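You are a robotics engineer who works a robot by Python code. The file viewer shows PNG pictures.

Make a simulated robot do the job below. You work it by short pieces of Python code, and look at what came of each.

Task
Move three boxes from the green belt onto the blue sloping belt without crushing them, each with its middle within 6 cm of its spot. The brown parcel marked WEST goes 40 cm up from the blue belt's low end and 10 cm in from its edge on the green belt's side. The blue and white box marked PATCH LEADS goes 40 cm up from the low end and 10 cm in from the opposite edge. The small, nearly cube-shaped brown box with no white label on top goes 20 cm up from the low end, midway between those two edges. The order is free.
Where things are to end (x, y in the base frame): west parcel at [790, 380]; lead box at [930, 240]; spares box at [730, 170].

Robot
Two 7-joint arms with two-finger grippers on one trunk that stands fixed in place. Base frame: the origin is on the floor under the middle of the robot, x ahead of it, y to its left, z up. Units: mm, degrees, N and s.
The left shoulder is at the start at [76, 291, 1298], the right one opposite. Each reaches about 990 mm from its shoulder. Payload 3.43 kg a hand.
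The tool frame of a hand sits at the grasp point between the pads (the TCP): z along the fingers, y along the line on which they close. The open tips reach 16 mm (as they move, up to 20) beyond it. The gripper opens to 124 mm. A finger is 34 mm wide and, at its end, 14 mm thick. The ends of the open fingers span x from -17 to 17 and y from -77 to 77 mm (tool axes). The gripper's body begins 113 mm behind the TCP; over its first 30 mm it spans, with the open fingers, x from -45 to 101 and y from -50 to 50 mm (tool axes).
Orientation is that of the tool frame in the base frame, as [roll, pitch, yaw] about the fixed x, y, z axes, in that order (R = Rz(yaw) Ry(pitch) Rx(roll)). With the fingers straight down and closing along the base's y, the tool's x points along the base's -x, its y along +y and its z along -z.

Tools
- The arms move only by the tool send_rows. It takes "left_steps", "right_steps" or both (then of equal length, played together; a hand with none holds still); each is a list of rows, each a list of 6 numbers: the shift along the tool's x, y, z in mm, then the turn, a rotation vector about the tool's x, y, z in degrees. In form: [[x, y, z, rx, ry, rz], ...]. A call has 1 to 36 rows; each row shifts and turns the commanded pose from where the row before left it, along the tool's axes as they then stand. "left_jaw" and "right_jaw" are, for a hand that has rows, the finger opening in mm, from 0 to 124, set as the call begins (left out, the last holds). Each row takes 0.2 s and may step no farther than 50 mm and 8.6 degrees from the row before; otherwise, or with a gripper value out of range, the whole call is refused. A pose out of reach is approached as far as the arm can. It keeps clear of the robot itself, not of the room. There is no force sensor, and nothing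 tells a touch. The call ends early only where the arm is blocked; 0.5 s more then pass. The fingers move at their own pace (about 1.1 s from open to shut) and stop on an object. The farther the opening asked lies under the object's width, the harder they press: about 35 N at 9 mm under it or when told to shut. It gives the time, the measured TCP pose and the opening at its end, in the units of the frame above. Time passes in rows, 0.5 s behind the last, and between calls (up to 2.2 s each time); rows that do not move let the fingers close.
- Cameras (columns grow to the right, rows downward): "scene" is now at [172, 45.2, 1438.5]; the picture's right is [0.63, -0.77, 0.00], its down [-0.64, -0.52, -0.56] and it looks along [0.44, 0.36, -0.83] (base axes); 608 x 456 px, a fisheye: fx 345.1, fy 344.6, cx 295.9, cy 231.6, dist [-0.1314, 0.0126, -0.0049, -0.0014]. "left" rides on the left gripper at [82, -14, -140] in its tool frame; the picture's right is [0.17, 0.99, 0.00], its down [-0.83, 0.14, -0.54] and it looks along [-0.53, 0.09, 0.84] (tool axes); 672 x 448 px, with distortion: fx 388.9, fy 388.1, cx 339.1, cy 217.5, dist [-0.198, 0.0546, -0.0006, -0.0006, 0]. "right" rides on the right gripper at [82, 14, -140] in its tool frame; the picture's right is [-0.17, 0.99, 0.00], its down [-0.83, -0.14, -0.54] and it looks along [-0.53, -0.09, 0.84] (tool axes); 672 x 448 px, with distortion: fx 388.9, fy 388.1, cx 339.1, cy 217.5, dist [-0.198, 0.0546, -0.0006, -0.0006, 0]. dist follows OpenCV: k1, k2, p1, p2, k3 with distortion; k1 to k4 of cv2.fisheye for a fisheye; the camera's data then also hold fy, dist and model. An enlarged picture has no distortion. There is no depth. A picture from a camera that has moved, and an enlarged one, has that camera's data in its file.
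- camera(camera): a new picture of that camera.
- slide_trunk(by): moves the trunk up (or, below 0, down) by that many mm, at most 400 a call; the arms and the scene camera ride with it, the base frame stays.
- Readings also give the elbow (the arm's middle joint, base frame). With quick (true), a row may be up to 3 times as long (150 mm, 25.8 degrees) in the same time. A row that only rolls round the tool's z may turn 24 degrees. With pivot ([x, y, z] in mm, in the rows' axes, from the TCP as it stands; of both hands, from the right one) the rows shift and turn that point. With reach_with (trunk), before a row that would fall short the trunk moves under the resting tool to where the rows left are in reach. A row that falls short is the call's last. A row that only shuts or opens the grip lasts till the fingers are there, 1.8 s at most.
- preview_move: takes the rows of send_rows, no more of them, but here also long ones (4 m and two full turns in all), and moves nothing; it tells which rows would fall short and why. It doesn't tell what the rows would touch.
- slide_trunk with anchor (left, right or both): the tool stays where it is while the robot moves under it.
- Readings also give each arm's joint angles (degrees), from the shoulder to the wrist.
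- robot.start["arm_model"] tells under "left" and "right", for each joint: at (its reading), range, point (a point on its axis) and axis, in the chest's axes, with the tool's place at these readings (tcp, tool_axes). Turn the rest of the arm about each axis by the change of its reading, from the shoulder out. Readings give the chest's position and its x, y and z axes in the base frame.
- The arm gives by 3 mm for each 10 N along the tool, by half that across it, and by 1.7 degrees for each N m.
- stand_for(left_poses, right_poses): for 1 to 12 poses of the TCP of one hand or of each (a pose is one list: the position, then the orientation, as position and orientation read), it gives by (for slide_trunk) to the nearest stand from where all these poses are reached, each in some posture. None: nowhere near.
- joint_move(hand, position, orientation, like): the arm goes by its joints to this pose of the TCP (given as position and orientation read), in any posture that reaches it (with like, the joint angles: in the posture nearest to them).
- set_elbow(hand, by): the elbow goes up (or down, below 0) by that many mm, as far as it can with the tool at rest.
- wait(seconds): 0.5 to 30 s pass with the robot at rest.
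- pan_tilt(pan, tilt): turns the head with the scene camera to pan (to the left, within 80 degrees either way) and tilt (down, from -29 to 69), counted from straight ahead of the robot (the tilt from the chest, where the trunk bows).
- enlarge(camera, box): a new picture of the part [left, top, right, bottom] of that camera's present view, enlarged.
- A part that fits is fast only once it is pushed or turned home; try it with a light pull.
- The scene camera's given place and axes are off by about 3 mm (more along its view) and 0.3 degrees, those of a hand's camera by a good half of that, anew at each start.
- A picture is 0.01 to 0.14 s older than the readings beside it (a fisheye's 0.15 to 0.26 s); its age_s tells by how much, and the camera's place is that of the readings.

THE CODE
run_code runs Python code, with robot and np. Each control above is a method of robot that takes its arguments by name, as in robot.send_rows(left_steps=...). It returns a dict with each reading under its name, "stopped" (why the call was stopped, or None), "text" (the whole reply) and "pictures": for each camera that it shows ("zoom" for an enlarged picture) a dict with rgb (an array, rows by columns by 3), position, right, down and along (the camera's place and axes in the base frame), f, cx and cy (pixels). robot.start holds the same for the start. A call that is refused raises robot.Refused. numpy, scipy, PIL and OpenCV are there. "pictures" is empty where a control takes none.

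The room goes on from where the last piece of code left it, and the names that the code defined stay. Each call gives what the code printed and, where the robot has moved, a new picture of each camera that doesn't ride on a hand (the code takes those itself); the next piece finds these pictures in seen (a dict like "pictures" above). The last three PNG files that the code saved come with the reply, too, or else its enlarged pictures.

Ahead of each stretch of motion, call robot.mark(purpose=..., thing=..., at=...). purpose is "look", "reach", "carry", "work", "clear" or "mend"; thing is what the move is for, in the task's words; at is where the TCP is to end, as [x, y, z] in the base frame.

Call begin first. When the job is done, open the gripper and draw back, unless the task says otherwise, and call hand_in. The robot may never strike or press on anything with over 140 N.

Request:
begin()

```text
The code runs in /workdir/runs/start0.
time: 0.0
left_position: [468.9, 524.8, 1184.5]
left_orientation: [-180.0, 0.0, 179.9]
left_width: 124.0
left_joint angles: [8.7, 130.0, 20.7, 105.0, -76.0, 35.3, 123.5]
left_elbow: [184.8, 577.0, 1531.4]
right_position: [429.0, 70.3, 1265.0]
right_orientation: [179.9, 0.1, -180.0]
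right_width: 124.0
right_joint angles: [167.7, -7.4, -100.6, 87.4, -73.6, 50.6, -172.5]
right_elbow: [321.9, -212.0, 1584.9]
trunk travel left (down, up): [-454.0, 137.0]
chest position: [59.1, -0.4, 1306.1]
chest axes: [[0.889, 0.0004, -0.4579], [-0.0004, 1.0, 0.0], [0.4579, 0.0002, 0.889]]
head pan, tilt: [39.3, 55.8]
at 0 s; pictures: scene
```

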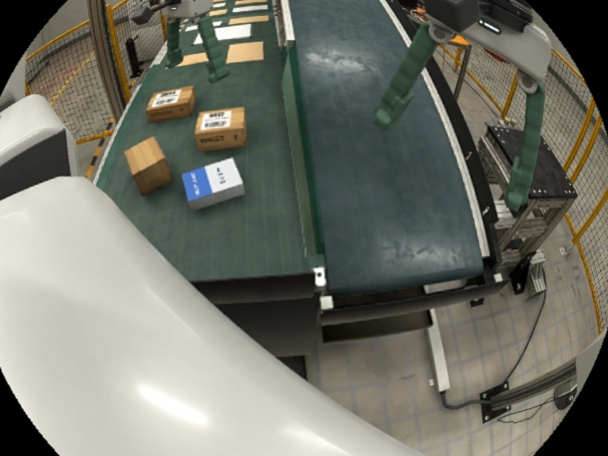

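```python
import json
from PIL import Image
s=robot.start
for k,v in s.items():
    if k!='pictures': print(k, v if k!='text' else '')
p=s['pictures']['scene']
print({k:v for k,v in p.items() if k!='rgb'})
L=robot.camera(camera='left'); R=robot.camera(camera='right')
print(L['text']);
Image.fromarray(L['pictures']['left']['rgb']).save('l.png')
Image.fromarray(R['pictures']['right']['rgb']).save('r.png')
Z=robot.enlarge(camera='scene',box=[110,70,270,220])
print({k:v for k,v in Z['pictures']['zoom'].items() if k!='rgb'})
Image.fromarray(Z['pictures']['zoom']['rgb']).save('z.png')
```

```text
stopped None
text 
time 0.0
left_position [468.9, 524.8, 1184.5]
left_orientation [-180.0, 0.0, 179.9]
left_width 124.0
left_joint angles [8.7, 130.0, 20.7, 105.0, -76.0, 35.3, 123.5]
left_elbow [184.8, 577.0, 1531.4]
right_position [429.0, 70.3, 1265.0]
right_orientation [179.9, 0.1, -180.0]
right_width 124.0
right_joint angles [167.7, -7.4, -100.6, 87.4, -73.6, 50.6, -172.5]
right_elbow [321.9, -212.0, 1584.9]
trunk travel left (down, up) [-454.0, 137.0]
chest position [59.1, -0.4, 1306.1]
chest axes [[0.889, 0.0004, -0.4579], [-0.0004, 1.0, 0.0], [0.4579, 0.0002, 0.889]]
head pan, tilt [39.3, 55.8]
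arm_model {'left': {'at': [8.68, 130.02, 20.69, 105.03, -75.95, 35.3, 123.49], 'range': [[-66.0, 170.0], [-23.0, 147.0], [-147.0, 147.0], [2.0, 144.0], [-84.0, 84.0], [-115.0, 115.0], [-172.0, 172.0]], 'point': [[20.0, 216.1, 0.0], [20.0, 291.0, 0.0], [8.8, 379.4, 73.4], [11.0, 578.4, 257.7], [257.0, 485.3, 344.0], [309.8, 524.0, 297.5], [334.9, 524.0, 248.6]], 'axis': [[0.0, -1.0, 0.0], [0.9885, 0.0, 0.1509], [0.097, -0.7659, -0.6356], [0.4574, 0.6015, -0.6549], [-0.1355, -0.6808, -0.7199], [-0.7416, 0.5515, -0.382], [-0.4579, -0.0001, 0.889]], 'slides': [False, False, False, False, False, False, False], 'tcp': [422.0, 524.0, 79.7], 'tool_axes': [[-0.889, -0.0003, -0.4579], [-0.0003, 1.0, -0.0001], [0.4579, 0.0001, -0.889]]}, 'right': {'at': [167.7, -7.38, -100.61, 87.37, -73.58, 50.62, -172.46], 'range': [[-66.0, 170.0], [-23.0, 147.0], [-147.0, 147.0], [2.0, 144.0], [-84.0, 84.0], [-115.0, 115.0], [-172.0, 172.0]], 'point': [[20.0, -216.0, 0.0], [20.0, -291.0, 0.0], [44.4, -276.1, 111.9], [106.2, -210.2, 367.6], [157.5, 61.8, 366.5], [235.5, 69.9, 349.5], [260.7, 69.9, 300.6]], 'axis': [[0.0, -1.0, 0.0], [0.977, 0.0, -0.2131], [0.2114, 0.1284, 0.9689], [-0.9654, 0.1826, 0.1864], [0.2041, 0.0835, 0.9754], [-0.1169, 0.9913, -0.0604], [0.459, 0.0, -0.8885]], 'slides': [False, False, False, False, False, False, False], 'tcp': [347.9, 69.9, 131.8], 'tool_axes': [[-0.8885, -0.0004, -0.459], [-0.0003, 1.0, -0.0002], [0.459, 0.0, -0.8885]]}}
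{'position': array([ 172. ,   45.2, 1438.5]), 'right': array([ 0.6333, -0.7739,  0.    ]), 'down': array([-0.64  , -0.5238, -0.5622]), 'along': array([ 0.4351,  0.356 , -0.827 ]), 'f': 345.1, 'cx': 295.9, 'cy': 231.6, 'fy': 344.6, 'dist': array([-0.1314,  0.0126, -0.0049, -0.0014]), 'model': 'fisheye', 'age_s': 0.203}
taken
{'position': array([ 172. ,   45.2, 1438.5]), 'right': array([ 0.6333, -0.7739,  0.    ]), 'down': array([-0.64  , -0.5238, -0.5622]), 'along': array([ 0.4351,  0.356 , -0.827 ]), 'f': 922.0, 'cx': 677.0, 'cy': 614.2, 'age_s': 0.203}
at 0 s; pictures: l.png, r.png, z.png
```

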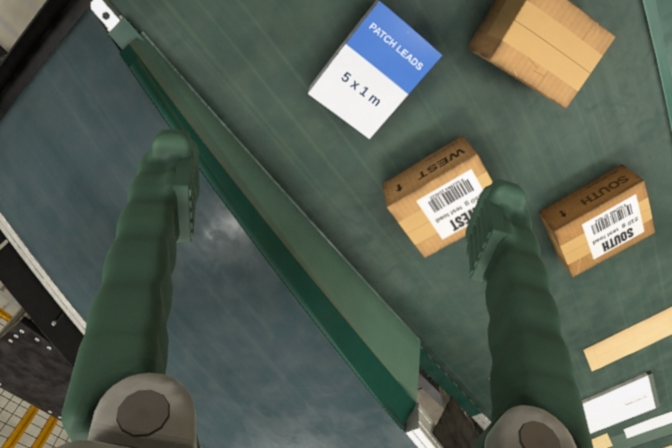

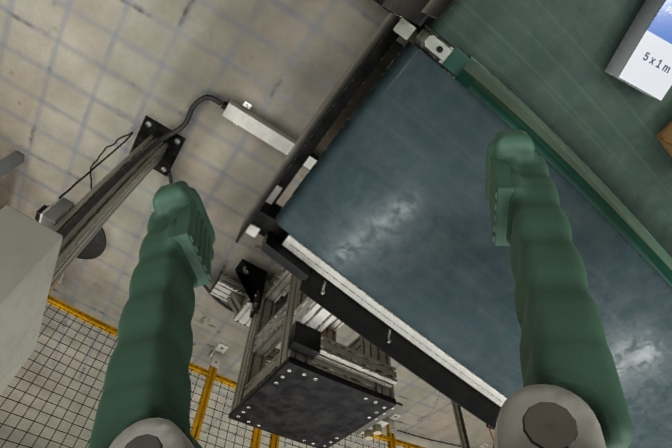

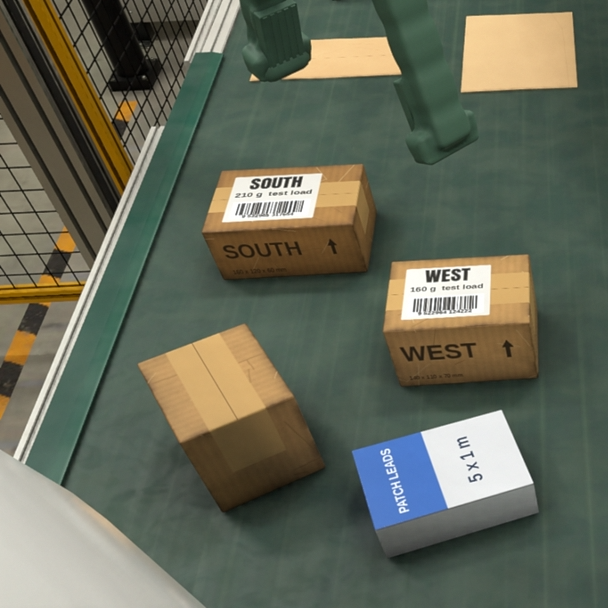

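```python
import cv2
pics={}
pics['scene0']=s['pictures']['scene']; pics['L0']=L['pictures']['left']; pics['R0']=R['pictures']['right']; pics['Zs0']=Z['pictures']['zoom']
def meta(p): return {k:v for k,v in p.items() if k!='rgb'}
def zoom(cam,box,name):
    z=robot.enlarge(camera=cam,box=box)['pictures']['zoom']; pics[name]=z
    Image.fromarray(z['rgb']).save(name+'.png'); print(name,z['rgb'].shape,meta(z)); return z
print(meta(pics['L0']));print(meta(pics['R0']))
zoom('left',[290,0,460,150],'Zl_lead')
zoom('left',[450,0,630,130],'Zl_cube')
zoom('left',[370,120,520,270],'Zl_west')
```

```text
{'position': array([ 388. ,  510.8, 1323.8]), 'right': array([-1.663e-01,  9.861e-01, -4.000e-04]), 'down': array([0.8305, 0.1403, 0.5391]), 'along': array([ 0.5316,  0.0893, -0.8422]), 'f': 388.9, 'cx': 339.1, 'cy': 217.5, 'fy': 388.1, 'dist': array([-0.198 ,  0.0546, -0.0006, -0.0006,  0.    ]), 'model': 'radial', 'age_s': 0.081}
{'position': array([ 346.3,   82.5, 1404.2]), 'right': array([ 1.652e-01,  9.863e-01, -7.000e-04]), 'down': array([ 0.8303, -0.1387,  0.5398]), 'along': array([ 0.5322, -0.0898, -0.8418]), 'f': 388.9, 'cx': 339.1, 'cy': 217.5, 'fy': 388.1, 'dist': array([-0.198 ,  0.0546, -0.0006, -0.0006,  0.    ]), 'model': 'radial', 'age_s': 0.097}
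Zl_lead (448, 672, 3) {'position': array([ 388. ,  510.8, 1323.8]), 'right': array([-1.663e-01,  9.861e-01, -4.000e-04]), 'down': array([0.8305, 0.1403, 0.5391]), 'along': array([ 0.5316,  0.0893, -0.8422]), 'f': 1028.0, 'cx': 230.8, 'cy': 628.1, 'age_s': 0.081}
Zl_cube (448, 672, 3) {'position': array([ 388. ,  510.8, 1323.8]), 'right': array([-1.663e-01,  9.861e-01, -4.000e-04]), 'down': array([0.8305, 0.1403, 0.5391]), 'along': array([ 0.5316,  0.0893, -0.8422]), 'f': 1026.2, 'cx': -272.9, 'cy': 685.4, 'age_s': 0.081}
Zl_west (448, 672, 3) {'position': array([ 388. ,  510.8, 1323.8]), 'right': array([-1.663e-01,  9.861e-01, -4.000e-04]), 'down': array([0.8305, 0.1403, 0.5391]), 'along': array([ 0.5316,  0.0893, -0.8422]), 'f': 1096.4, 'cx': 21.7, 'cy': 291.9, 'age_s': 0.081}
at 0 s; pictures: Zl_lead.png, Zl_cube.png, Zl_west.png
```

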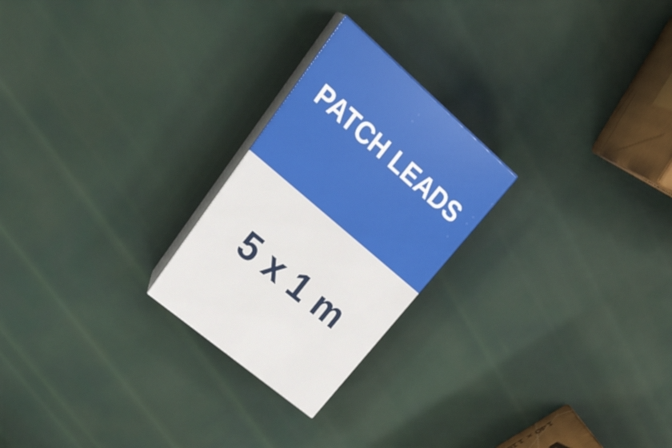

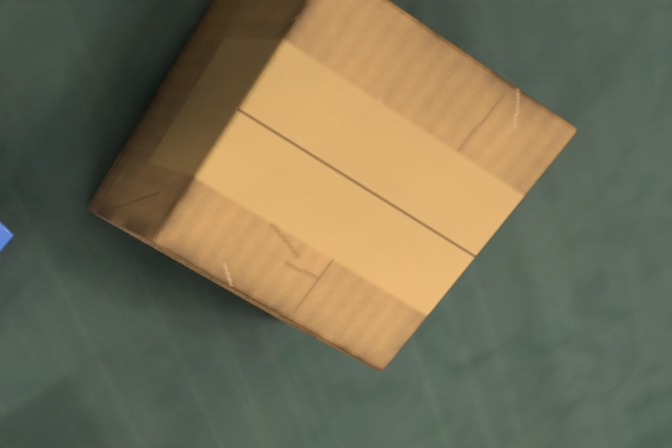

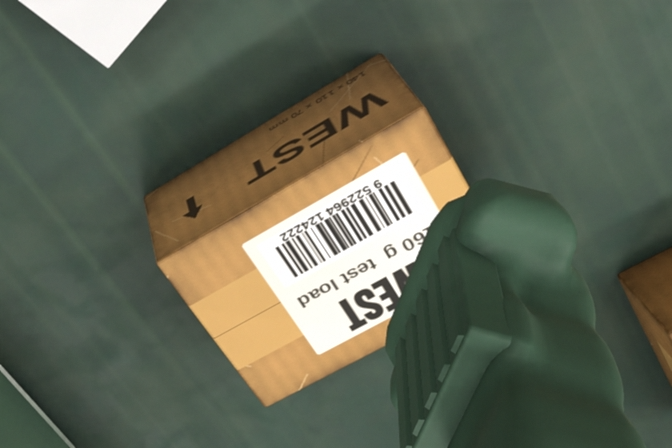

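```python
zoom('scene',[170,145,255,220],'Zs_lead')
zoom('scene',[110,125,190,205],'Zs_cube')
zoom('scene',[180,92,260,165],'Zs_west')
```

```text
Zs_lead (608, 608, 3) {'position': array([ 172. ,   45.2, 1438.5]), 'right': array([ 0.6333, -0.7739,  0.    ]), 'down': array([-0.64  , -0.5238, -0.5622]), 'along': array([ 0.4351,  0.356 , -0.827 ]), 'f': 2143.1, 'cx': 863.5, 'cy': 637.5, 'age_s': 0.203}
Zs_cube (608, 608, 3) {'position': array([ 172. ,   45.2, 1438.5]), 'right': array([ 0.6333, -0.7739,  0.    ]), 'down': array([-0.64  , -0.5238, -0.5622]), 'along': array([ 0.4351,  0.356 , -0.827 ]), 'f': 1751.4, 'cx': 1172.0, 'cy': 711.1, 'age_s': 0.203}
Zs_west (608, 608, 3) {'position': array([ 172. ,   45.2, 1438.5]), 'right': array([ 0.6333, -0.7739,  0.    ]), 'down': array([-0.64  , -0.5238, -0.5622]), 'along': array([ 0.4351,  0.356 , -0.827 ]), 'f': 2153.3, 'cx': 836.8, 'cy': 1022.0, 'age_s': 0.203}
at 0 s; pictures: Zs_lead.png, Zs_cube.png, Zs_west.png
```

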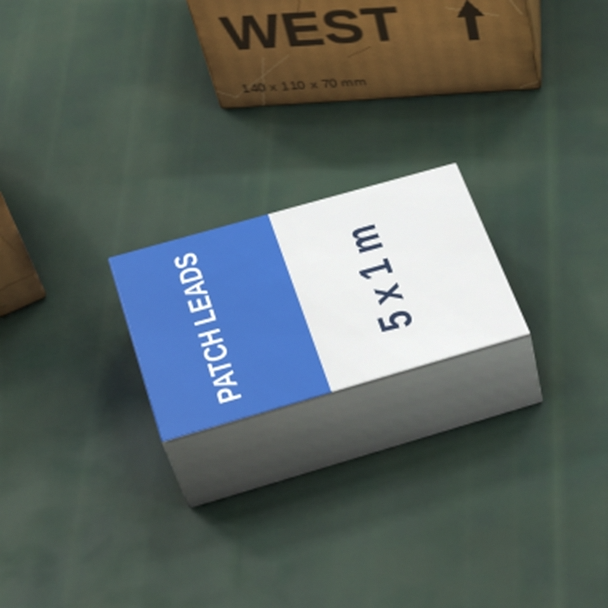

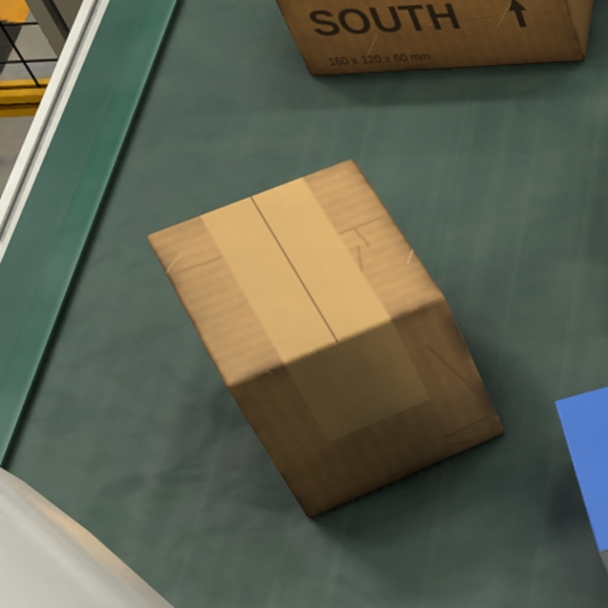

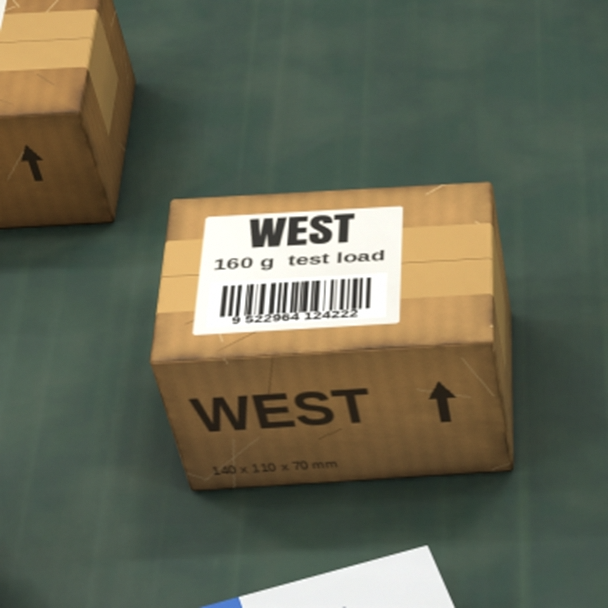

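```python
def ray(p,u,v):
    if isinstance(p,str): p=pics[p]
    f=p['f']; fy=p.get('fy',f)
    K=np.array([[f,0,p['cx']],[0,fy,p['cy']],[0,0,1.]])
    pt=np.array([[[u,v]]],float)
    m=p.get('model')
    if m=='fisheye':
        # own inversion
        x=(u-p['cx'])/f; y=(v-p['cy'])/fy; rd=np.hypot(x,y); k=p['dist']; th=rd
        for i in range(50):
            g=th*(1+k[0]*th**2+k[1]*th**4+k[2]*th**6+k[3]*th**8)-rd
            dg=1+3*k[0]*th**2+5*k[1]*th**4+7*k[2]*th**6+9*k[3]*th**8
            th-=g/dg
        dc=np.array([np.sin(th)*x/rd,np.sin(th)*y/rd,np.cos(th)])
    elif m=='radial':
        q=cv2.undistortPointsIter(pt,K,np.array(p['dist']),None,None,(3,100,1e-9))[0,0]; dc=np.array([q[0],q[1],1])
    else: dc=np.array([(u-p['cx'])/f,(v-p['cy'])/fy,1])
    d=dc[0]*np.array(p['right'])+dc[1]*np.array(p['down'])+dc[2]*np.array(p['along'])
    return np.array(p['position'],float), d/np.linalg.norm(d)
def proj(p,X):
    if isinstance(p,str): p=pics[p]
    X=np.atleast_2d(X)-np.array(p['position'])
    c=np.stack([X@np.array(p['right']),X@np.array(p['down']),X@np.array(p['along'])],1)
    f=p['f']; fy=p.get('fy',f); m=p.get('model')
    if m=='fisheye':
        r=np.hypot(c[:,0],c[:,1]); th=np.arctan2(r,c[:,2]); k=p['dist']
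        rd=th*(1+k[0]*th**2+k[1]*th**4+k[2]*th**6+k[3]*th**8)
        x=rd*c[:,0]/r; y=rd*c[:,1]/r
    elif m=='radial':
        x=c[:,0]/c[:,2]; y=c[:,1]/c[:,2]; k1,k2,p1,p2,k3=p['dist']; r2=x*x+y*y
        g=1+k1*r2+k2*r2**2+k3*r2**3
        x,y=x*g+2*p1*x*y+p2*(r2+2*x*x), y*g+p1*(r2+2*y*y)+2*p2*x*y
    else: x=c[:,0]/c[:,2]; y=c[:,1]/c[:,2]
    return np.stack([f*x+p['cx'],fy*y+p['cy']],1)
def tri(*obs):
    A=np.zeros((3,3));b=np.zeros(3);rs=[]
    for o in obs:
        c,d=ray(*o); M=np.eye(3)-np.outer(d,d); A+=M;b+=M@c; rs.append((M,c))
    X=np.linalg.solve(A,b); return X,[round(float(np.linalg.norm(M@(X-c))),1) for M,c in rs]
def onz(p,u,v,z):
    c,d=ray(p,u,v); return c+d*(z-c[2])/d[2]
np.set_printoptions(precision=1,suppress=True)
print('lead')
lead=[tri(('Zs_lead',108,259),('Zl_lead',518,177)),tri(('Zs_lead',457,163),('Zl_lead',312,418)),tri(('Zs_lead',529,334),('Zl_lead',147,292)),tri(('Zs_lead',163,441),('Zl_lead',344,14))]
for x in lead: print(x)
print('cube')
cube=[tri(('Zs_cube',148,237),('Zl_cube',577,129)),tri(('Zs_cube',352,159),('Zl_cube',384,370)),tri(('Zs_cube',445,297),('Zl_cube',157,243)),tri(('Zs_cube',504,433),('Zl_cube',88,209)),tri(('Zs_cube',251,197),('Zl_cube',475,257)),tri(('Zs_cube',337,342),('Zl_cube',238,109))]
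for x in cube: print(x)
print('west')
west=[tri(('Zs_west',151,363),('Zl_west',424,106)),tri(('Zs_west',494,343),('Zl_west',157,262)),tri(('Zs_west',491,182),('Zl_west',267,406)),tri(('Zs_west',192,490),('Zl_west',382,53)),tri(('Zs_west',513,469),('Zl_west',145,197))]
for x in west: print(x)
```

```text
lead
(array([443.8, 649.7, 828.8]), [0.4, 0.4])
(array([569.3, 583. , 827.8]), [0.3, 0.3])
(array([519.8, 493.1, 830.7]), [0.7, 0.7])
(array([395.7, 558.7, 832.6]), [0.5, 0.5])
cube
(array([367.6, 833.7, 880. ]), [2.1, 2.1])
(array([464.9, 810.2, 876.7]), [1.8, 1.8])
(array([432.4, 693.7, 877.3]), [1.4, 1.4])
(array([431.4, 692.1, 788.9]), [0.6, 0.6])
(array([416. , 822.3, 878.5]), [1.8, 1.8])
(array([382.2, 704.3, 880.2]), [1.3, 1.3])
west
(array([554.2, 725.4, 854.6]), [0.5, 0.5])
(array([654.6, 624.4, 854.6]), [0.7, 0.7])
(array([735. , 705.2, 852.9]), [0.8, 0.8])
(array([554.1, 725. , 786.3]), [0.4, 0.4])
(array([653.8, 624.5, 786.9]), [0.5, 0.5])
at 0 s; pictures: none, as the robot has not moved
```

```python
zoom('scene',[280,150,520,340],'Zs_low')
zoom('right',[230,0,500,280],'Zr_low')
zoom('scene',[260,0,500,200],'Zs_up')
```

```text
Zs_low (608, 608, 3) {'position': array([ 172. ,   45.2, 1438.5]), 'right': array([ 0.6, -0.8,  0. ]), 'down': array([-0.6, -0.5, -0.6]), 'along': array([ 0.4,  0.4, -0.8]), 'f': 645.9, 'cx': 31.0, 'cy': 265.8, 'age_s': 0.203}
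Zr_low (448, 672, 3) {'position': array([ 346.3,   82.5, 1404.2]), 'right': array([ 0.2,  1. , -0. ]), 'down': array([ 0.8, -0.1,  0.5]), 'along': array([ 0.5, -0.1, -0.8]), 'f': 567.7, 'cx': 291.9, 'cy': 352.5, 'age_s': 0.097}
Zs_up (608, 608, 3) {'position': array([ 172. ,   45.2, 1438.5]), 'right': array([ 0.6, -0.8,  0. ]), 'down': array([-0.6, -0.5, -0.6]), 'along': array([ 0.4,  0.4, -0.8]), 'f': 488.1, 'cx': 66.6, 'cy': 633.8, 'age_s': 0.203}
at 0 s; pictures: Zs_low.png, Zr_low.png, Zs_up.png
```

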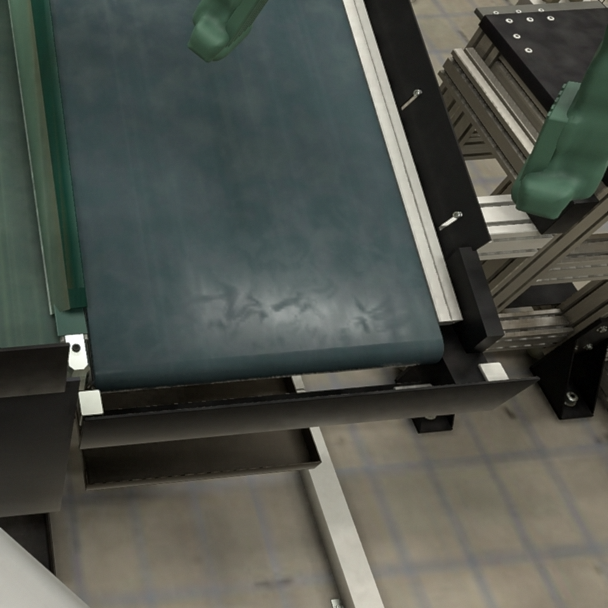

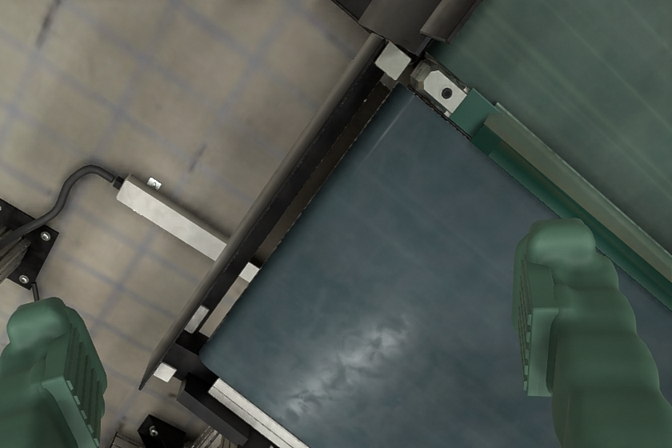

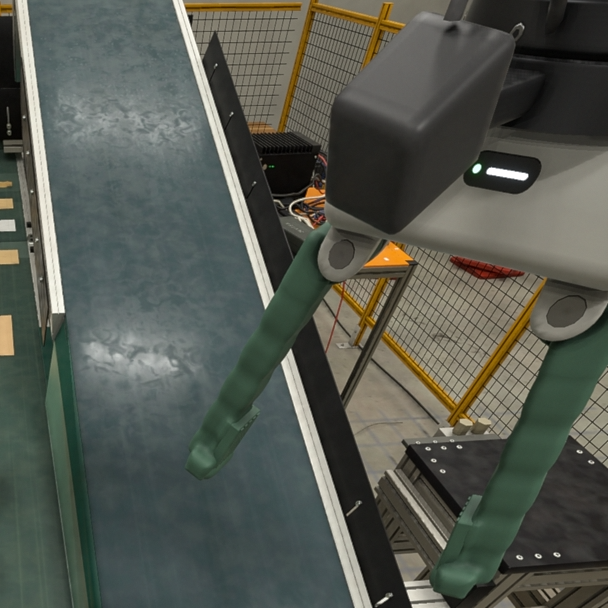

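```python
print(tri(('Zs_low',76,349),('Zr_low',447,93),('L0',104,14)))
print(tri(('Zs_low',461,320),('Zr_low',209,391)))
print(tri(('Zs_low',440,322),('Zr_low',218,378)))
print(tri(('Zs_low',442,358),('Zr_low',198,354)))
print(tri(('Zs_low',93,388),('Zr_low',401,82)))
zoom('right',[270,200,530,448],'Zr_rail')
zoom('left',[0,0,450,448],'Zl_belt')
zoom('scene',[265,0,345,80],'Zs_wall')
```

```text
(array([453.1, 212.4, 807.6]), [3.4, 3.5, 1.3])
(array([ 805.4, -115.2,  749.1]), [0.2, 0.2])
(array([781.4, -95.4, 754.9]), [0.4, 0.4])
(array([ 747.1, -117.6,  739.9]), [0.2, 0.2])
(array([445.5, 179.3, 757.1]), [0.8, 0.8])
Zr_rail (448, 672, 3) {'position': array([ 346.3,   82.5, 1404.2]), 'right': array([ 0.2,  1. , -0. ]), 'down': array([ 0.8, -0.1,  0.5]), 'along': array([ 0.5, -0.1, -0.8]), 'f': 618.7, 'cx': 222.4, 'cy': 29.2, 'age_s': 0.097}
Zl_belt (448, 672, 3) {'position': array([ 388. ,  510.8, 1323.8]), 'right': array([-0.2,  1. , -0. ]), 'down': array([0.8, 0.1, 0.5]), 'along': array([ 0.5,  0.1, -0.8]), 'f': 319.8, 'cx': 351.3, 'cy': 216.5, 'age_s': 0.081}
Zs_wall (608, 608, 3) {'position': array([ 172. ,   45.2, 1438.5]), 'right': array([ 0.6, -0.8,  0. ]), 'down': array([-0.6, -0.5, -0.6]), 'along': array([ 0.4,  0.4, -0.8]), 'f': 1507.1, 'cx': 250.6, 'cy': 1339.7, 'age_s': 0.203}
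at 0 s; pictures: Zr_rail.png, Zl_belt.png, Zs_wall.png
```

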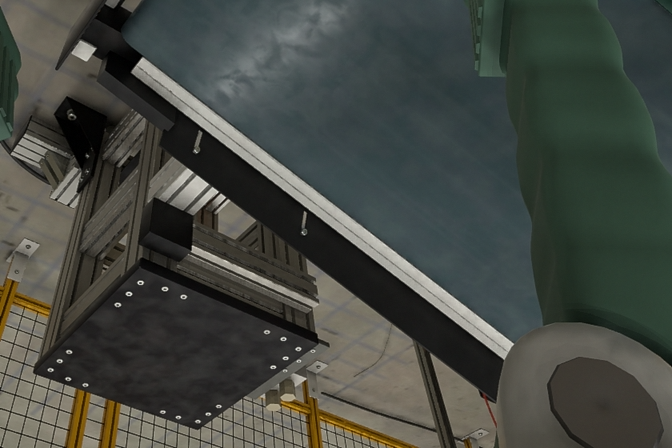

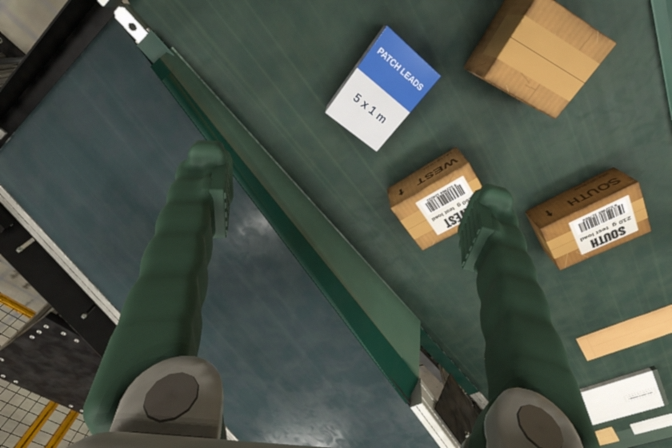

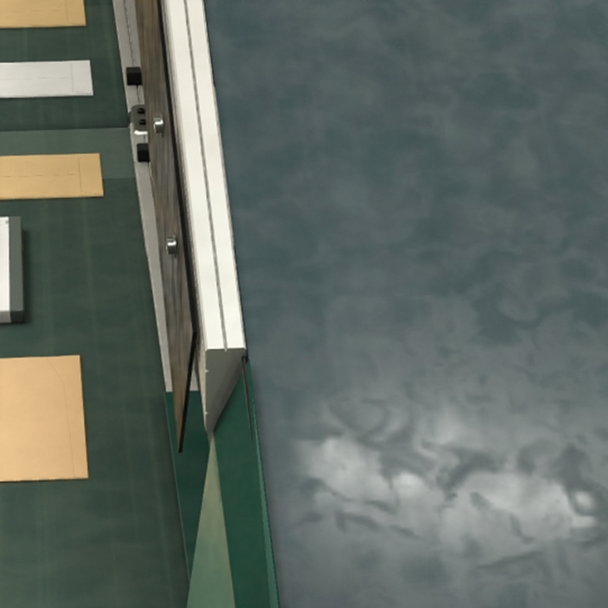

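```python
from scipy.ndimage import map_coordinates
from scipy.optimize import least_squares
def edgepts(name,a,b,n=30,w=6,sign=1):
    g=pics[name]['rgb'].astype(float).mean(2); a=np.array(a,float);b=np.array(b,float)
    t=(b-a)/np.linalg.norm(b-a); nn=np.array([-t[1],t[0]]); out=[]
    for s_ in np.linspace(0,1,n):
        c=a+(b-a)*s_; ds=np.arange(-w,w+.01,.25)
        pr=np.mean([map_coordinates(g,[c[1]+ds*nn[1]+k*t[1],c[0]+ds*nn[0]+k*t[0]],order=1,mode='nearest') for k in (-1,0,1)],0)
        d=np.gradient(pr)*sign; i=np.argmax(d); out.append(c+ds[i]*nn)
    return np.array(out)
def plane(name,pts):
    D=np.array([ray(name,*q)[1] for q in pts]); 
    for it in range(3):
        n=np.linalg.svd(D)[2][-1]; r=np.abs(D@n); keep=r<max(2.5*np.median(r),1e-4); D=D[keep]
    return n,ray(name,*pts[0])[0],np.median(r)
def line2(P,Q):
    d=np.cross(P[0],Q[0]); ang=np.degrees(np.arcsin(np.linalg.norm(d))); d/=np.linalg.norm(d)
    if d[0]<0:d=-d
    X=np.linalg.solve(np.array([P[0],Q[0],d]),[P[0]@P[1],Q[0]@Q[1],d@np.array([780,0,780])])
    return X,d,ang
e1=edgepts('Zr_rail',(145,61),(505,338),sign=1)
e2=np.array(edgepts('Zs_low',(343,5),(438,315),sign=-1))
e2b=edgepts('Zs_up',(175,5),(255,285),sign=-1)
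e3=edgepts('Zl_belt',(5,191),(112,305),sign=1,w=8)
Pr=plane('Zr_rail',e1);Ps=plane('Zs_low',e2);Psb=plane('Zs_up',e2b);Pl=plane('Zl_belt',e3)
np.set_printoptions(precision=3,suppress=True)
for P in (Pr,Ps,Psb,Pl): print(P)
for a,b in ((Pr,Ps),(Pr,Psb),(Pl,Ps),(Pl,Psb),(Pl,Pr)): print(line2(a,b))
print(e1[[0,-1]],e2[[0,-1]],e2b[[0,-1]],e3[[0,-1]])
print('wall corner', tri(('Zs_wall',207,349),('Zl_belt',411,405)),tri(('Zs_wall',245,348),('Zl_belt',420,403)))
print('wall tip',tri(('Zs_wall',212,430),('Zl_belt',420,322)))
zoom('left',[370,320,500,448],'Zl_wall')
zoom('left',[70,0,220,120],'Zl_wall0')
zoom('scene',[290,220,350,320],'Zs_wall0')
```

```text
(array([ 0.492, -0.698,  0.52 ]), array([ 346.3,   82.5, 1404.2]), np.float64(9.236182821096698e-05))
(array([ 0.465, -0.69 ,  0.555]), array([ 172. ,   45.2, 1438.5]), np.float64(6.969844532235963e-05))
(array([-0.466,  0.69 , -0.554]), array([ 172. ,   45.2, 1438.5]), np.float64(0.00011567393827661848))
(array([-0.239,  0.557, -0.795]), array([ 388. ,  510.8, 1323.8]), np.float64(9.445129434488166e-05))
(array([839.056, -46.855, 764.398]), array([0.639, 0.695, 0.329]), np.float64(2.547851775042148))
(array([847.682, -48.983, 753.381]), array([0.635, 0.696, 0.334]), np.float64(2.5080779890313334))
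(array([793.168, -30.48 , 823.261]), array([0.684, 0.678, 0.27 ]), np.float64(20.52986485201915))
(array([792.058, -29.707, 824.135]), array([0.684, 0.678, 0.269]), np.float64(20.570686808768894))
(array([799.196, -34.584, 818.578]), array([0.678, 0.682, 0.274]), np.float64(23.071020444044713))
[[146.22   59.415]
 [505.61  337.207]] [[343.956   4.707]
 [437.044 315.293]] [[173.798   5.343]
 [257.404 284.313]] [[  5.365 190.658]
 [112.    305.   ]]
wall corner (array([ 948.249,  713.044, 1020.776]), [5.5, 5.5]) (array([1051.129,  769.771,  967.295]), [0.6, 0.6])
wall tip (array([873.695, 696.037, 963.435]), [48.7, 48.7])
Zl_wall (448, 672, 3) {'position': array([ 388. ,  510.8, 1323.8]), 'right': array([-0.166,  0.986, -0.   ]), 'down': array([0.831, 0.14 , 0.539]), 'along': array([ 0.532,  0.089, -0.842]), 'f': 1125.3, 'cx': 29.2, 'cy': -302.1, 'age_s': 0.081}
Zl_wall0 (448, 672, 3) {'position': array([ 388. ,  510.8, 1323.8]), 'right': array([-0.166,  0.986, -0.   ]), 'down': array([0.831, 0.14 , 0.539]), 'along': array([ 0.532,  0.089, -0.842]), 'f': 1123.0, 'cx': 969.7, 'cy': 739.0, 'age_s': 0.081}
Zs_wall0 (608, 608, 3) {'position': array([ 172. ,   45.2, 1438.5]), 'right': array([ 0.633, -0.774,  0.   ]), 'down': array([-0.64 , -0.524, -0.562]), 'along': array([ 0.435,  0.356, -0.827]), 'f': 2013.1, 'cx': 156.3, 'cy': 68.2, 'age_s': 0.203}
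at 0 s; pictures: Zl_wall.png, Zl_wall0.png, Zs_wall0.png
```

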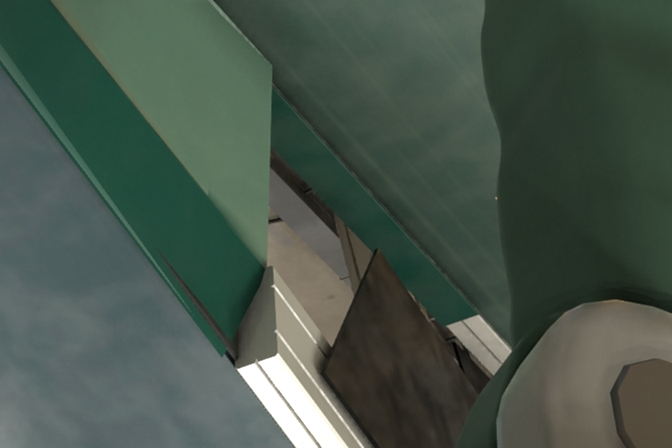

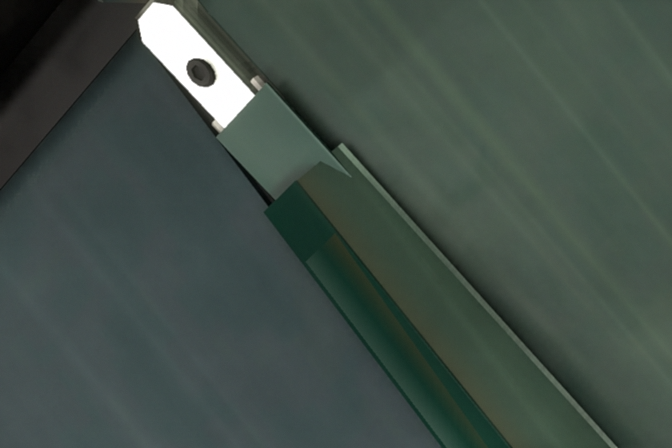

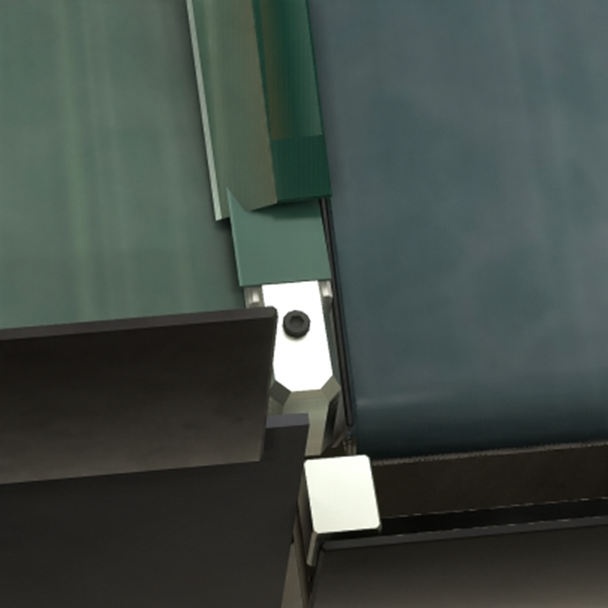

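```python
zoom('left',[0,190,130,370],'Zl_rail')
zoom('scene',[440,150,520,300],'Zs_rail')
zoom('right',[230,200,410,350],'Zr_rail2')
```

```text
Zl_rail (448, 672, 3) {'position': array([ 388. ,  510.8, 1323.8]), 'right': array([-0.166,  0.986, -0.   ]), 'down': array([0.831, 0.14 , 0.539]), 'along': array([ 0.532,  0.089, -0.842]), 'f': 809.0, 'cx': 888.7, 'cy': 66.4, 'age_s': 0.081}
Zs_rail (608, 608, 3) {'position': array([ 172. ,   45.2, 1438.5]), 'right': array([ 0.633, -0.774,  0.   ]), 'down': array([-0.64 , -0.524, -0.562]), 'along': array([ 0.435,  0.356, -0.827]), 'f': 1057.4, 'cx': -393.2, 'cy': 332.4, 'age_s': 0.203}
Zr_rail2 (448, 672, 3) {'position': array([ 346.3,   82.5, 1404.2]), 'right': array([ 0.165,  0.986, -0.001]), 'down': array([ 0.83 , -0.139,  0.54 ]), 'along': array([ 0.532, -0.09 , -0.842]), 'f': 1116.5, 'cx': 393.7, 'cy': 51.0, 'age_s': 0.097}
at 0 s; pictures: Zl_rail.png, Zs_rail.png, Zr_rail2.png
```

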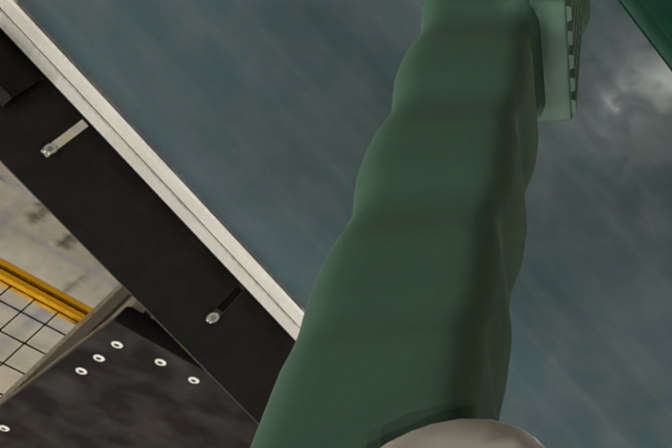

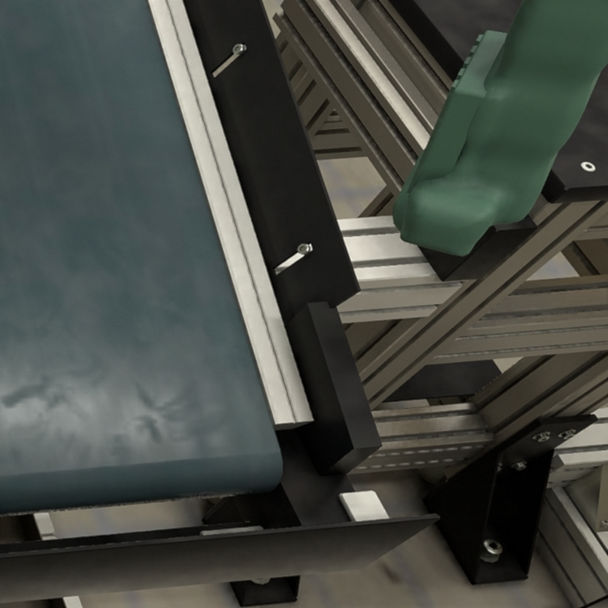

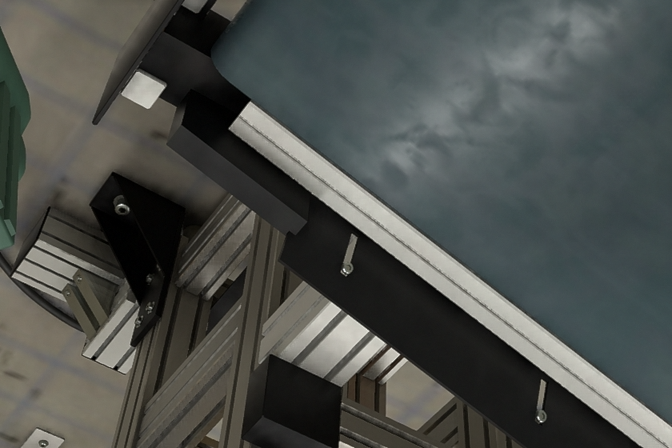

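```python
print(tri(('Zl_rail',48,150),('Zs_rail',305,248),('Zr_rail2',346,269)))
print(tri(('Zl_rail',212,318),('Zs_rail',239,49),('Zr_rail2',541,418)))
print(tri(('Zs_rail',305,248),('Zr_rail2',346,269)),tri(('Zl_rail',48,150),('Zs_rail',305,248)))
print(tri(('Zs_rail',239,49),('Zr_rail2',541,418)),tri(('Zl_rail',212,318),('Zs_rail',239,49)))
e3=edgepts('Zl_rail',(20,5),(300,308),sign=1,w=8); print(e3[[0,10,20,-1]])
Pl=plane('Zl_rail',e3);print(Pl)
for a,b in ((Pl,Ps),(Pl,Psb),(Pl,Pr)): print(line2(a,b))
print('rail corner',tri(('Zs_wall',207,349),('Zl_wall',277,355)),tri(('Zs_wall',245,348),('Zl_wall',237,367)))
print('rail bottom',tri(('Zs_wall',207,430),('Zl_wall',272,267)))
print('wall0', tri(('Zs_wall0',296,324),('Zl_wall0',201,72)),tri(('Zs_wall0',331,195),('Zl_wall0',264,211)),tri(('Zs_wall0',277,203),('Zl_wall0',298,181)),tri(('Zs_wall0',216,220),('Zl_wall0',342,143)))
```

```text
(array([858.841, -38.857, 851.448]), [3.0, 5.5, 3.4])
(array([972.756,  75.124, 896.256]), [2.7, 6.7, 4.9])
(array([907.717, -47.15 , 802.432]), [0.3, 0.3]) (array([859.103, -40.86 , 849.551]), [4.0, 4.0])
(array([1082.111,   77.068,  813.372]), [0.8, 0.8]) (array([974.46 ,  72.374, 892.876]), [4.3, 4.3])
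[[ 18.715   6.188]
 [115.634 110.331]
 [212.553 214.475]
 [299.816 308.17 ]]
(array([-0.239,  0.557, -0.796]), array([ 388. ,  510.8, 1323.8]), np.float64(4.306770348023063e-05))
(array([793.09 , -30.444, 823.37 ]), array([0.684, 0.678, 0.27 ]), np.float64(20.53324077549906))
(array([791.981, -29.672, 824.244]), array([0.684, 0.678, 0.269]), np.float64(20.5740628716499))
(array([799.128, -34.556, 818.68 ]), array([0.678, 0.682, 0.274]), np.float64(23.074394114993325))
rail corner (array([990.592, 750.227, 995.414]), [3.5, 3.5]) (array([1007.191,  732.149,  995.245]), [3.4, 3.4])
rail bottom (array([1002.395,  761.84 ,  937.924]), [3.1, 3.1])
wall0 (array([454.871, 211.625, 802.848]), [1.4, 1.4]) (array([501.829, 231.534, 809.316]), [1.6, 1.6]) (array([488.335, 245.629, 806.147]), [1.6, 1.6]) (array([472.434, 261.282, 797.606]), [1.4, 1.4])
at 0 s; pictures: none, as the robot has not moved
```

```python
zoom('scene',[350,0,600,230],'Zs_rg')
zoom('left',[60,110,280,440],'Zl_f1')
zoom('left',[420,160,640,448],'Zl_f2')
```

```text
Zs_rg (608, 608, 3) {'position': array([ 172. ,   45.2, 1438.5]), 'right': array([ 0.633, -0.774,  0.   ]), 'down': array([-0.64 , -0.524, -0.562]), 'along': array([ 0.435,  0.356, -0.827]), 'f': 284.2, 'cx': -1.6, 'cy': 609.2, 'age_s': 0.203}
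Zl_f1 (448, 672, 3) {'position': array([ 388. ,  510.8, 1323.8]), 'right': array([-0.166,  0.986, -0.   ]), 'down': array([0.831, 0.14 , 0.539]), 'along': array([ 0.532,  0.089, -0.842]), 'f': 450.1, 'cx': 494.4, 'cy': 140.9, 'age_s': 0.081}
Zl_f2 (448, 672, 3) {'position': array([ 388. ,  510.8, 1323.8]), 'right': array([-0.166,  0.986, -0.   ]), 'down': array([0.831, 0.14 , 0.539]), 'along': array([ 0.532,  0.089, -0.842]), 'f': 505.0, 'cx': 117.0, 'cy': 85.3, 'age_s': 0.081}
at 0 s; pictures: Zs_rg.png, Zl_f1.png, Zl_f2.png
```

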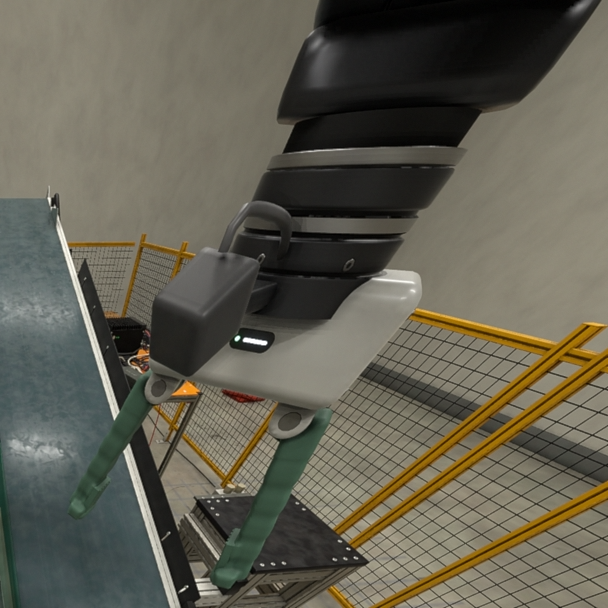

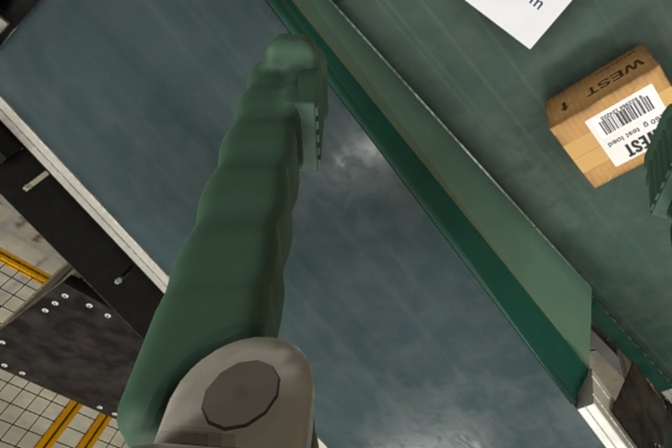

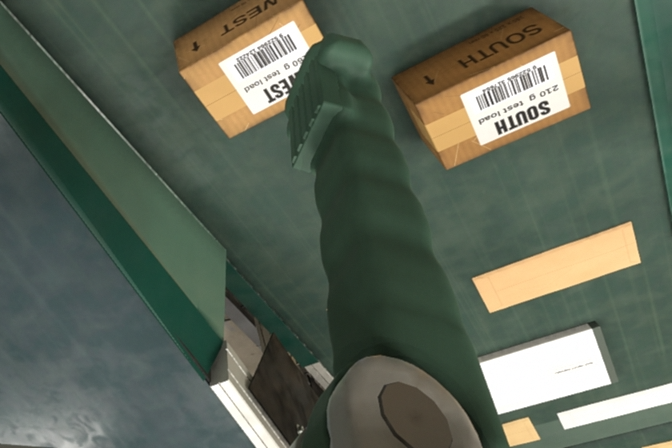

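```python
from scipy.spatial.transform import Rotation as Rot
def Rof(o): return Rot.from_euler('xyz',o,degrees=True).as_matrix()
R0=Rof(s['left_orientation']); P0=np.array(s['left_position'])
def sym(a,b):
    A=np.zeros((3,3));bb=np.zeros(3);rs=[]
    for o,m in ((a,np.array([1,-1,1])),(b,np.array([1,1,1]))):
        c,d=ray(*o); c=R0.T@(c-P0)*m; d=R0.T@d*m
        M=np.eye(3)-np.outer(d,d);A+=M;bb+=M@c;rs.append((M,c))
    X=np.linalg.solve(A,bb);return X,[np.linalg.norm(M@(X-c)).round(1) for M,c in rs]
print('pad near corner',sym(('Zl_f1',317,103),('Zl_f2',323,102)))
print('pad far corner',sym(('Zl_f1',317,168),('Zl_f2',292,163)))
print('pivot',sym(('Zl_f1',241,395),('Zl_f2',414,416)))
for nm,u,v in (('Zl_f1',317,103),('Zl_f2',323,102),('Zl_f1',327,60),('Zl_f2',308,52),('Zl_f1',282,335),('Zl_f2',331,350),('Zl_f1',293,240),('Zl_f2',321,240)):
    c,d=ray(nm,u,v); c=R0.T@(c-P0); d=R0.T@d
    print(nm,u,v,[ (c+d*(x-c[0])/d[0]).round(1) for x in (15,0,-15)])
```

```text
pad near corner (array([ 14.451,  53.189, -27.607]), [np.float64(0.0), np.float64(0.0)])
pad far corner (array([-12.239,  55.929, -22.273]), [np.float64(0.4), np.float64(0.4)])
pivot (array([  14.769,   37.414, -106.499]), [np.float64(0.3), np.float64(0.3)])
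Zl_f1 317 103 [array([ 15. , -52.9, -28.5]), array([  0. , -61.7,  -3.3]), array([-15. , -70.5,  21.9])]
Zl_f2 323 102 [array([ 15. ,  52.6, -28.5]), array([ 0. , 67.8, -3.3]), array([-15. ,  83. ,  21.9])]
Zl_f1 327 60 [array([ 15. , -58.9,  -0.2]), array([  0. , -69. ,  31.5]), array([-15. , -79.2,  63.1])]
Zl_f2 308 52 [array([15. , 58.2,  0.7]), array([ 0. , 74.7, 32.6]), array([-15. ,  91.2,  64.4])]
Zl_f1 282 335 [array([ 15. , -35.5, -97.9]), array([  0. , -40.3, -88.4]), array([-15. , -45.2, -79. ])]
Zl_f2 331 350 [array([ 15. ,  28.7, -98.1]), array([  0. ,  38.5, -88.7]), array([-15. ,  48.2, -79.4])]
Zl_f1 293 240 [array([ 15. , -40.8, -78.9]), array([  0. , -46.9, -65.2]), array([-15. , -53. , -51.5])]
Zl_f2 321 240 [array([ 15. ,  34.7, -77.2]), array([  0. ,  45.8, -63. ]), array([-15. ,  56.9, -48.9])]
at 0 s; pictures: none, as the robot has not moved
```

```python
zoom('left',[120,120,240,250],'Zl_p1')
zoom('left',[440,170,560,300],'Zl_p2')
zoom('scene',[365,60,435,135],'Zs_p1')
```

```text
Zl_p1 (448, 672, 3) {'position': array([ 388. ,  510.8, 1323.8]), 'right': array([-0.166,  0.986, -0.   ]), 'down': array([0.831, 0.14 , 0.539]), 'along': array([ 0.532,  0.089, -0.842]), 'f': 1239.3, 'cx': 873.8, 'cy': 336.7, 'age_s': 0.081}
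Zl_p2 (448, 672, 3) {'position': array([ 388. ,  510.8, 1323.8]), 'right': array([-0.166,  0.986, -0.   ]), 'down': array([0.831, 0.14 , 0.539]), 'along': array([ 0.532,  0.089, -0.842]), 'f': 1238.3, 'cx': -208.0, 'cy': 162.5, 'age_s': 0.081}
Zs_p1 (608, 608, 3) {'position': array([ 172. ,   45.2, 1438.5]), 'right': array([ 0.633, -0.774,  0.   ]), 'down': array([-0.64 , -0.524, -0.562]), 'along': array([ 0.435,  0.356, -0.827]), 'f': 1831.6, 'cx': -356.9, 'cy': 1152.0, 'age_s': 0.203}
at 0 s; pictures: Zl_p1.png, Zl_p2.png, Zs_p1.png
```

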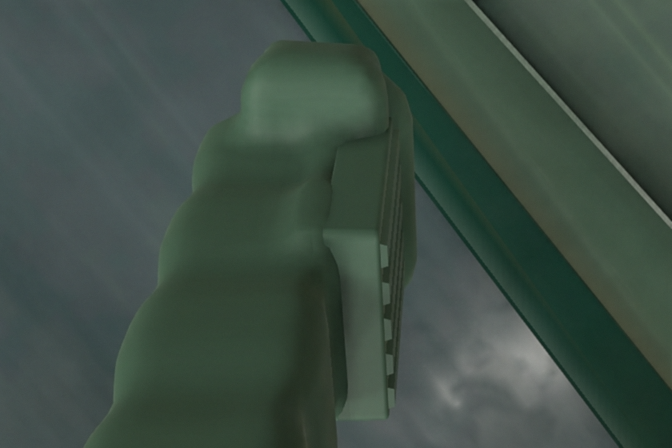

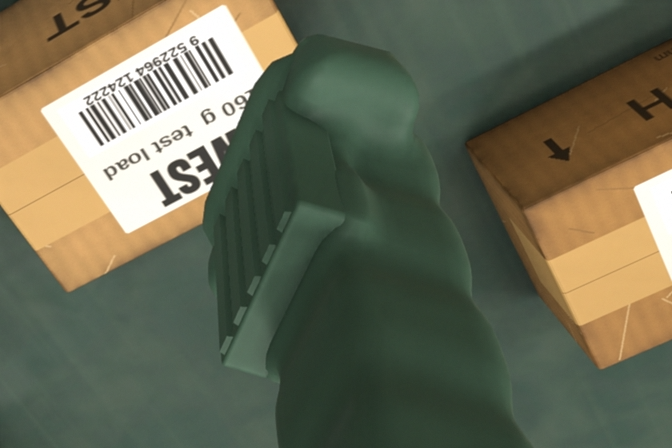

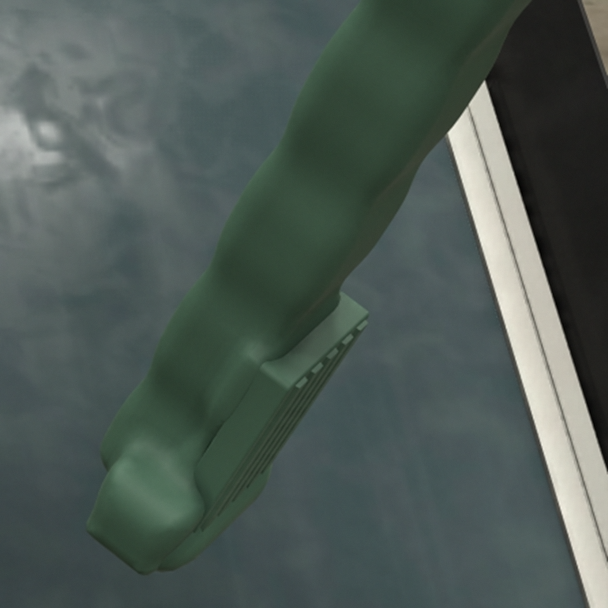

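```python
zoom('right',[438,120,558,250],'Zr_p1')
print('rear near',sym(('Zl_p1',379,232),('Zl_p2',301,203)))
print('rear far',sym(('Zl_p1',388,417),('Zl_p2',223,365)))
print('front near',sym(('Zl_p1',388,130),('Zl_p2',284,103)))
print('tip',sym(('Zl_p1',358,43),('Zl_p2',314,35)), sym(('Zl_p1',278,41),('Zl_p2',388,52)))
RR0=Rof(s['right_orientation']); PR0=np.array(s['right_position'])
def tool_ray(o,Rm,Pm,m=(1,1,1)):
    c,d=ray(*o); return Rm.T@(c-Pm)*m, Rm.T@d*m
def tri_r(rs):
    A=np.zeros((3,3));bb=np.zeros(3);Ms=[]
    for c,d in rs:
        M=np.eye(3)-np.outer(d,d);A+=M;bb+=M@c;Ms.append((M,c))
    X=np.linalg.solve(A,bb);return X,[np.linalg.norm(M@(X-c)).round(1) for M,c in Ms]
mm=np.array([1,-1,1])
for nm,a,b,c in (('rear near',(379,232),(301,203),(290,388)),('rear far',(388,417),(223,365),(368,313)),('front near',(388,130),(284,103),(199,525))):
    print(nm,tri_r([tool_ray(('Zl_p1',*a),R0,P0,mm),tool_ray(('Zl_p2',*b),R0,P0),tool_ray(('Zs_p1',*c),RR0,PR0)]))
```

```text
Zr_p1 (448, 672, 3) {'position': array([ 346.3,   82.5, 1404.2]), 'right': array([ 0.165,  0.986, -0.001]), 'down': array([ 0.83 , -0.139,  0.54 ]), 'along': array([ 0.532, -0.09 , -0.842]), 'f': 1236.6, 'cx': -201.4, 'cy': 336.6, 'age_s': 0.097}
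rear near (array([ 14.015,  54.086, -26.824]), [np.float64(0.1), np.float64(0.1)])
rear far (array([-10.554,  54.438, -25.995]), [np.float64(0.0), np.float64(0.0)])
front near (array([13.023, 61.558, -1.047]), [np.float64(0.2), np.float64(0.2)])
tip (array([16.101, 70.725, 15.846]), [np.float64(0.0), np.float64(0.0)]) (array([17.852, 77.923,  9.092]), [np.float64(0.3), np.float64(0.3)])
rear near (array([  7.869,  58.023, -15.57 ]), [np.float64(0.6), np.float64(2.5), np.float64(2.6)])
rear far (array([-19.239,  58.616, -14.323]), [np.float64(0.6), np.float64(2.5), np.float64(2.5)])
front near (array([ 6.727, 66.088, 12.688]), [np.float64(0.6), np.float64(2.6), np.float64(2.8)])
at 0 s; pictures: Zr_p1.png
```

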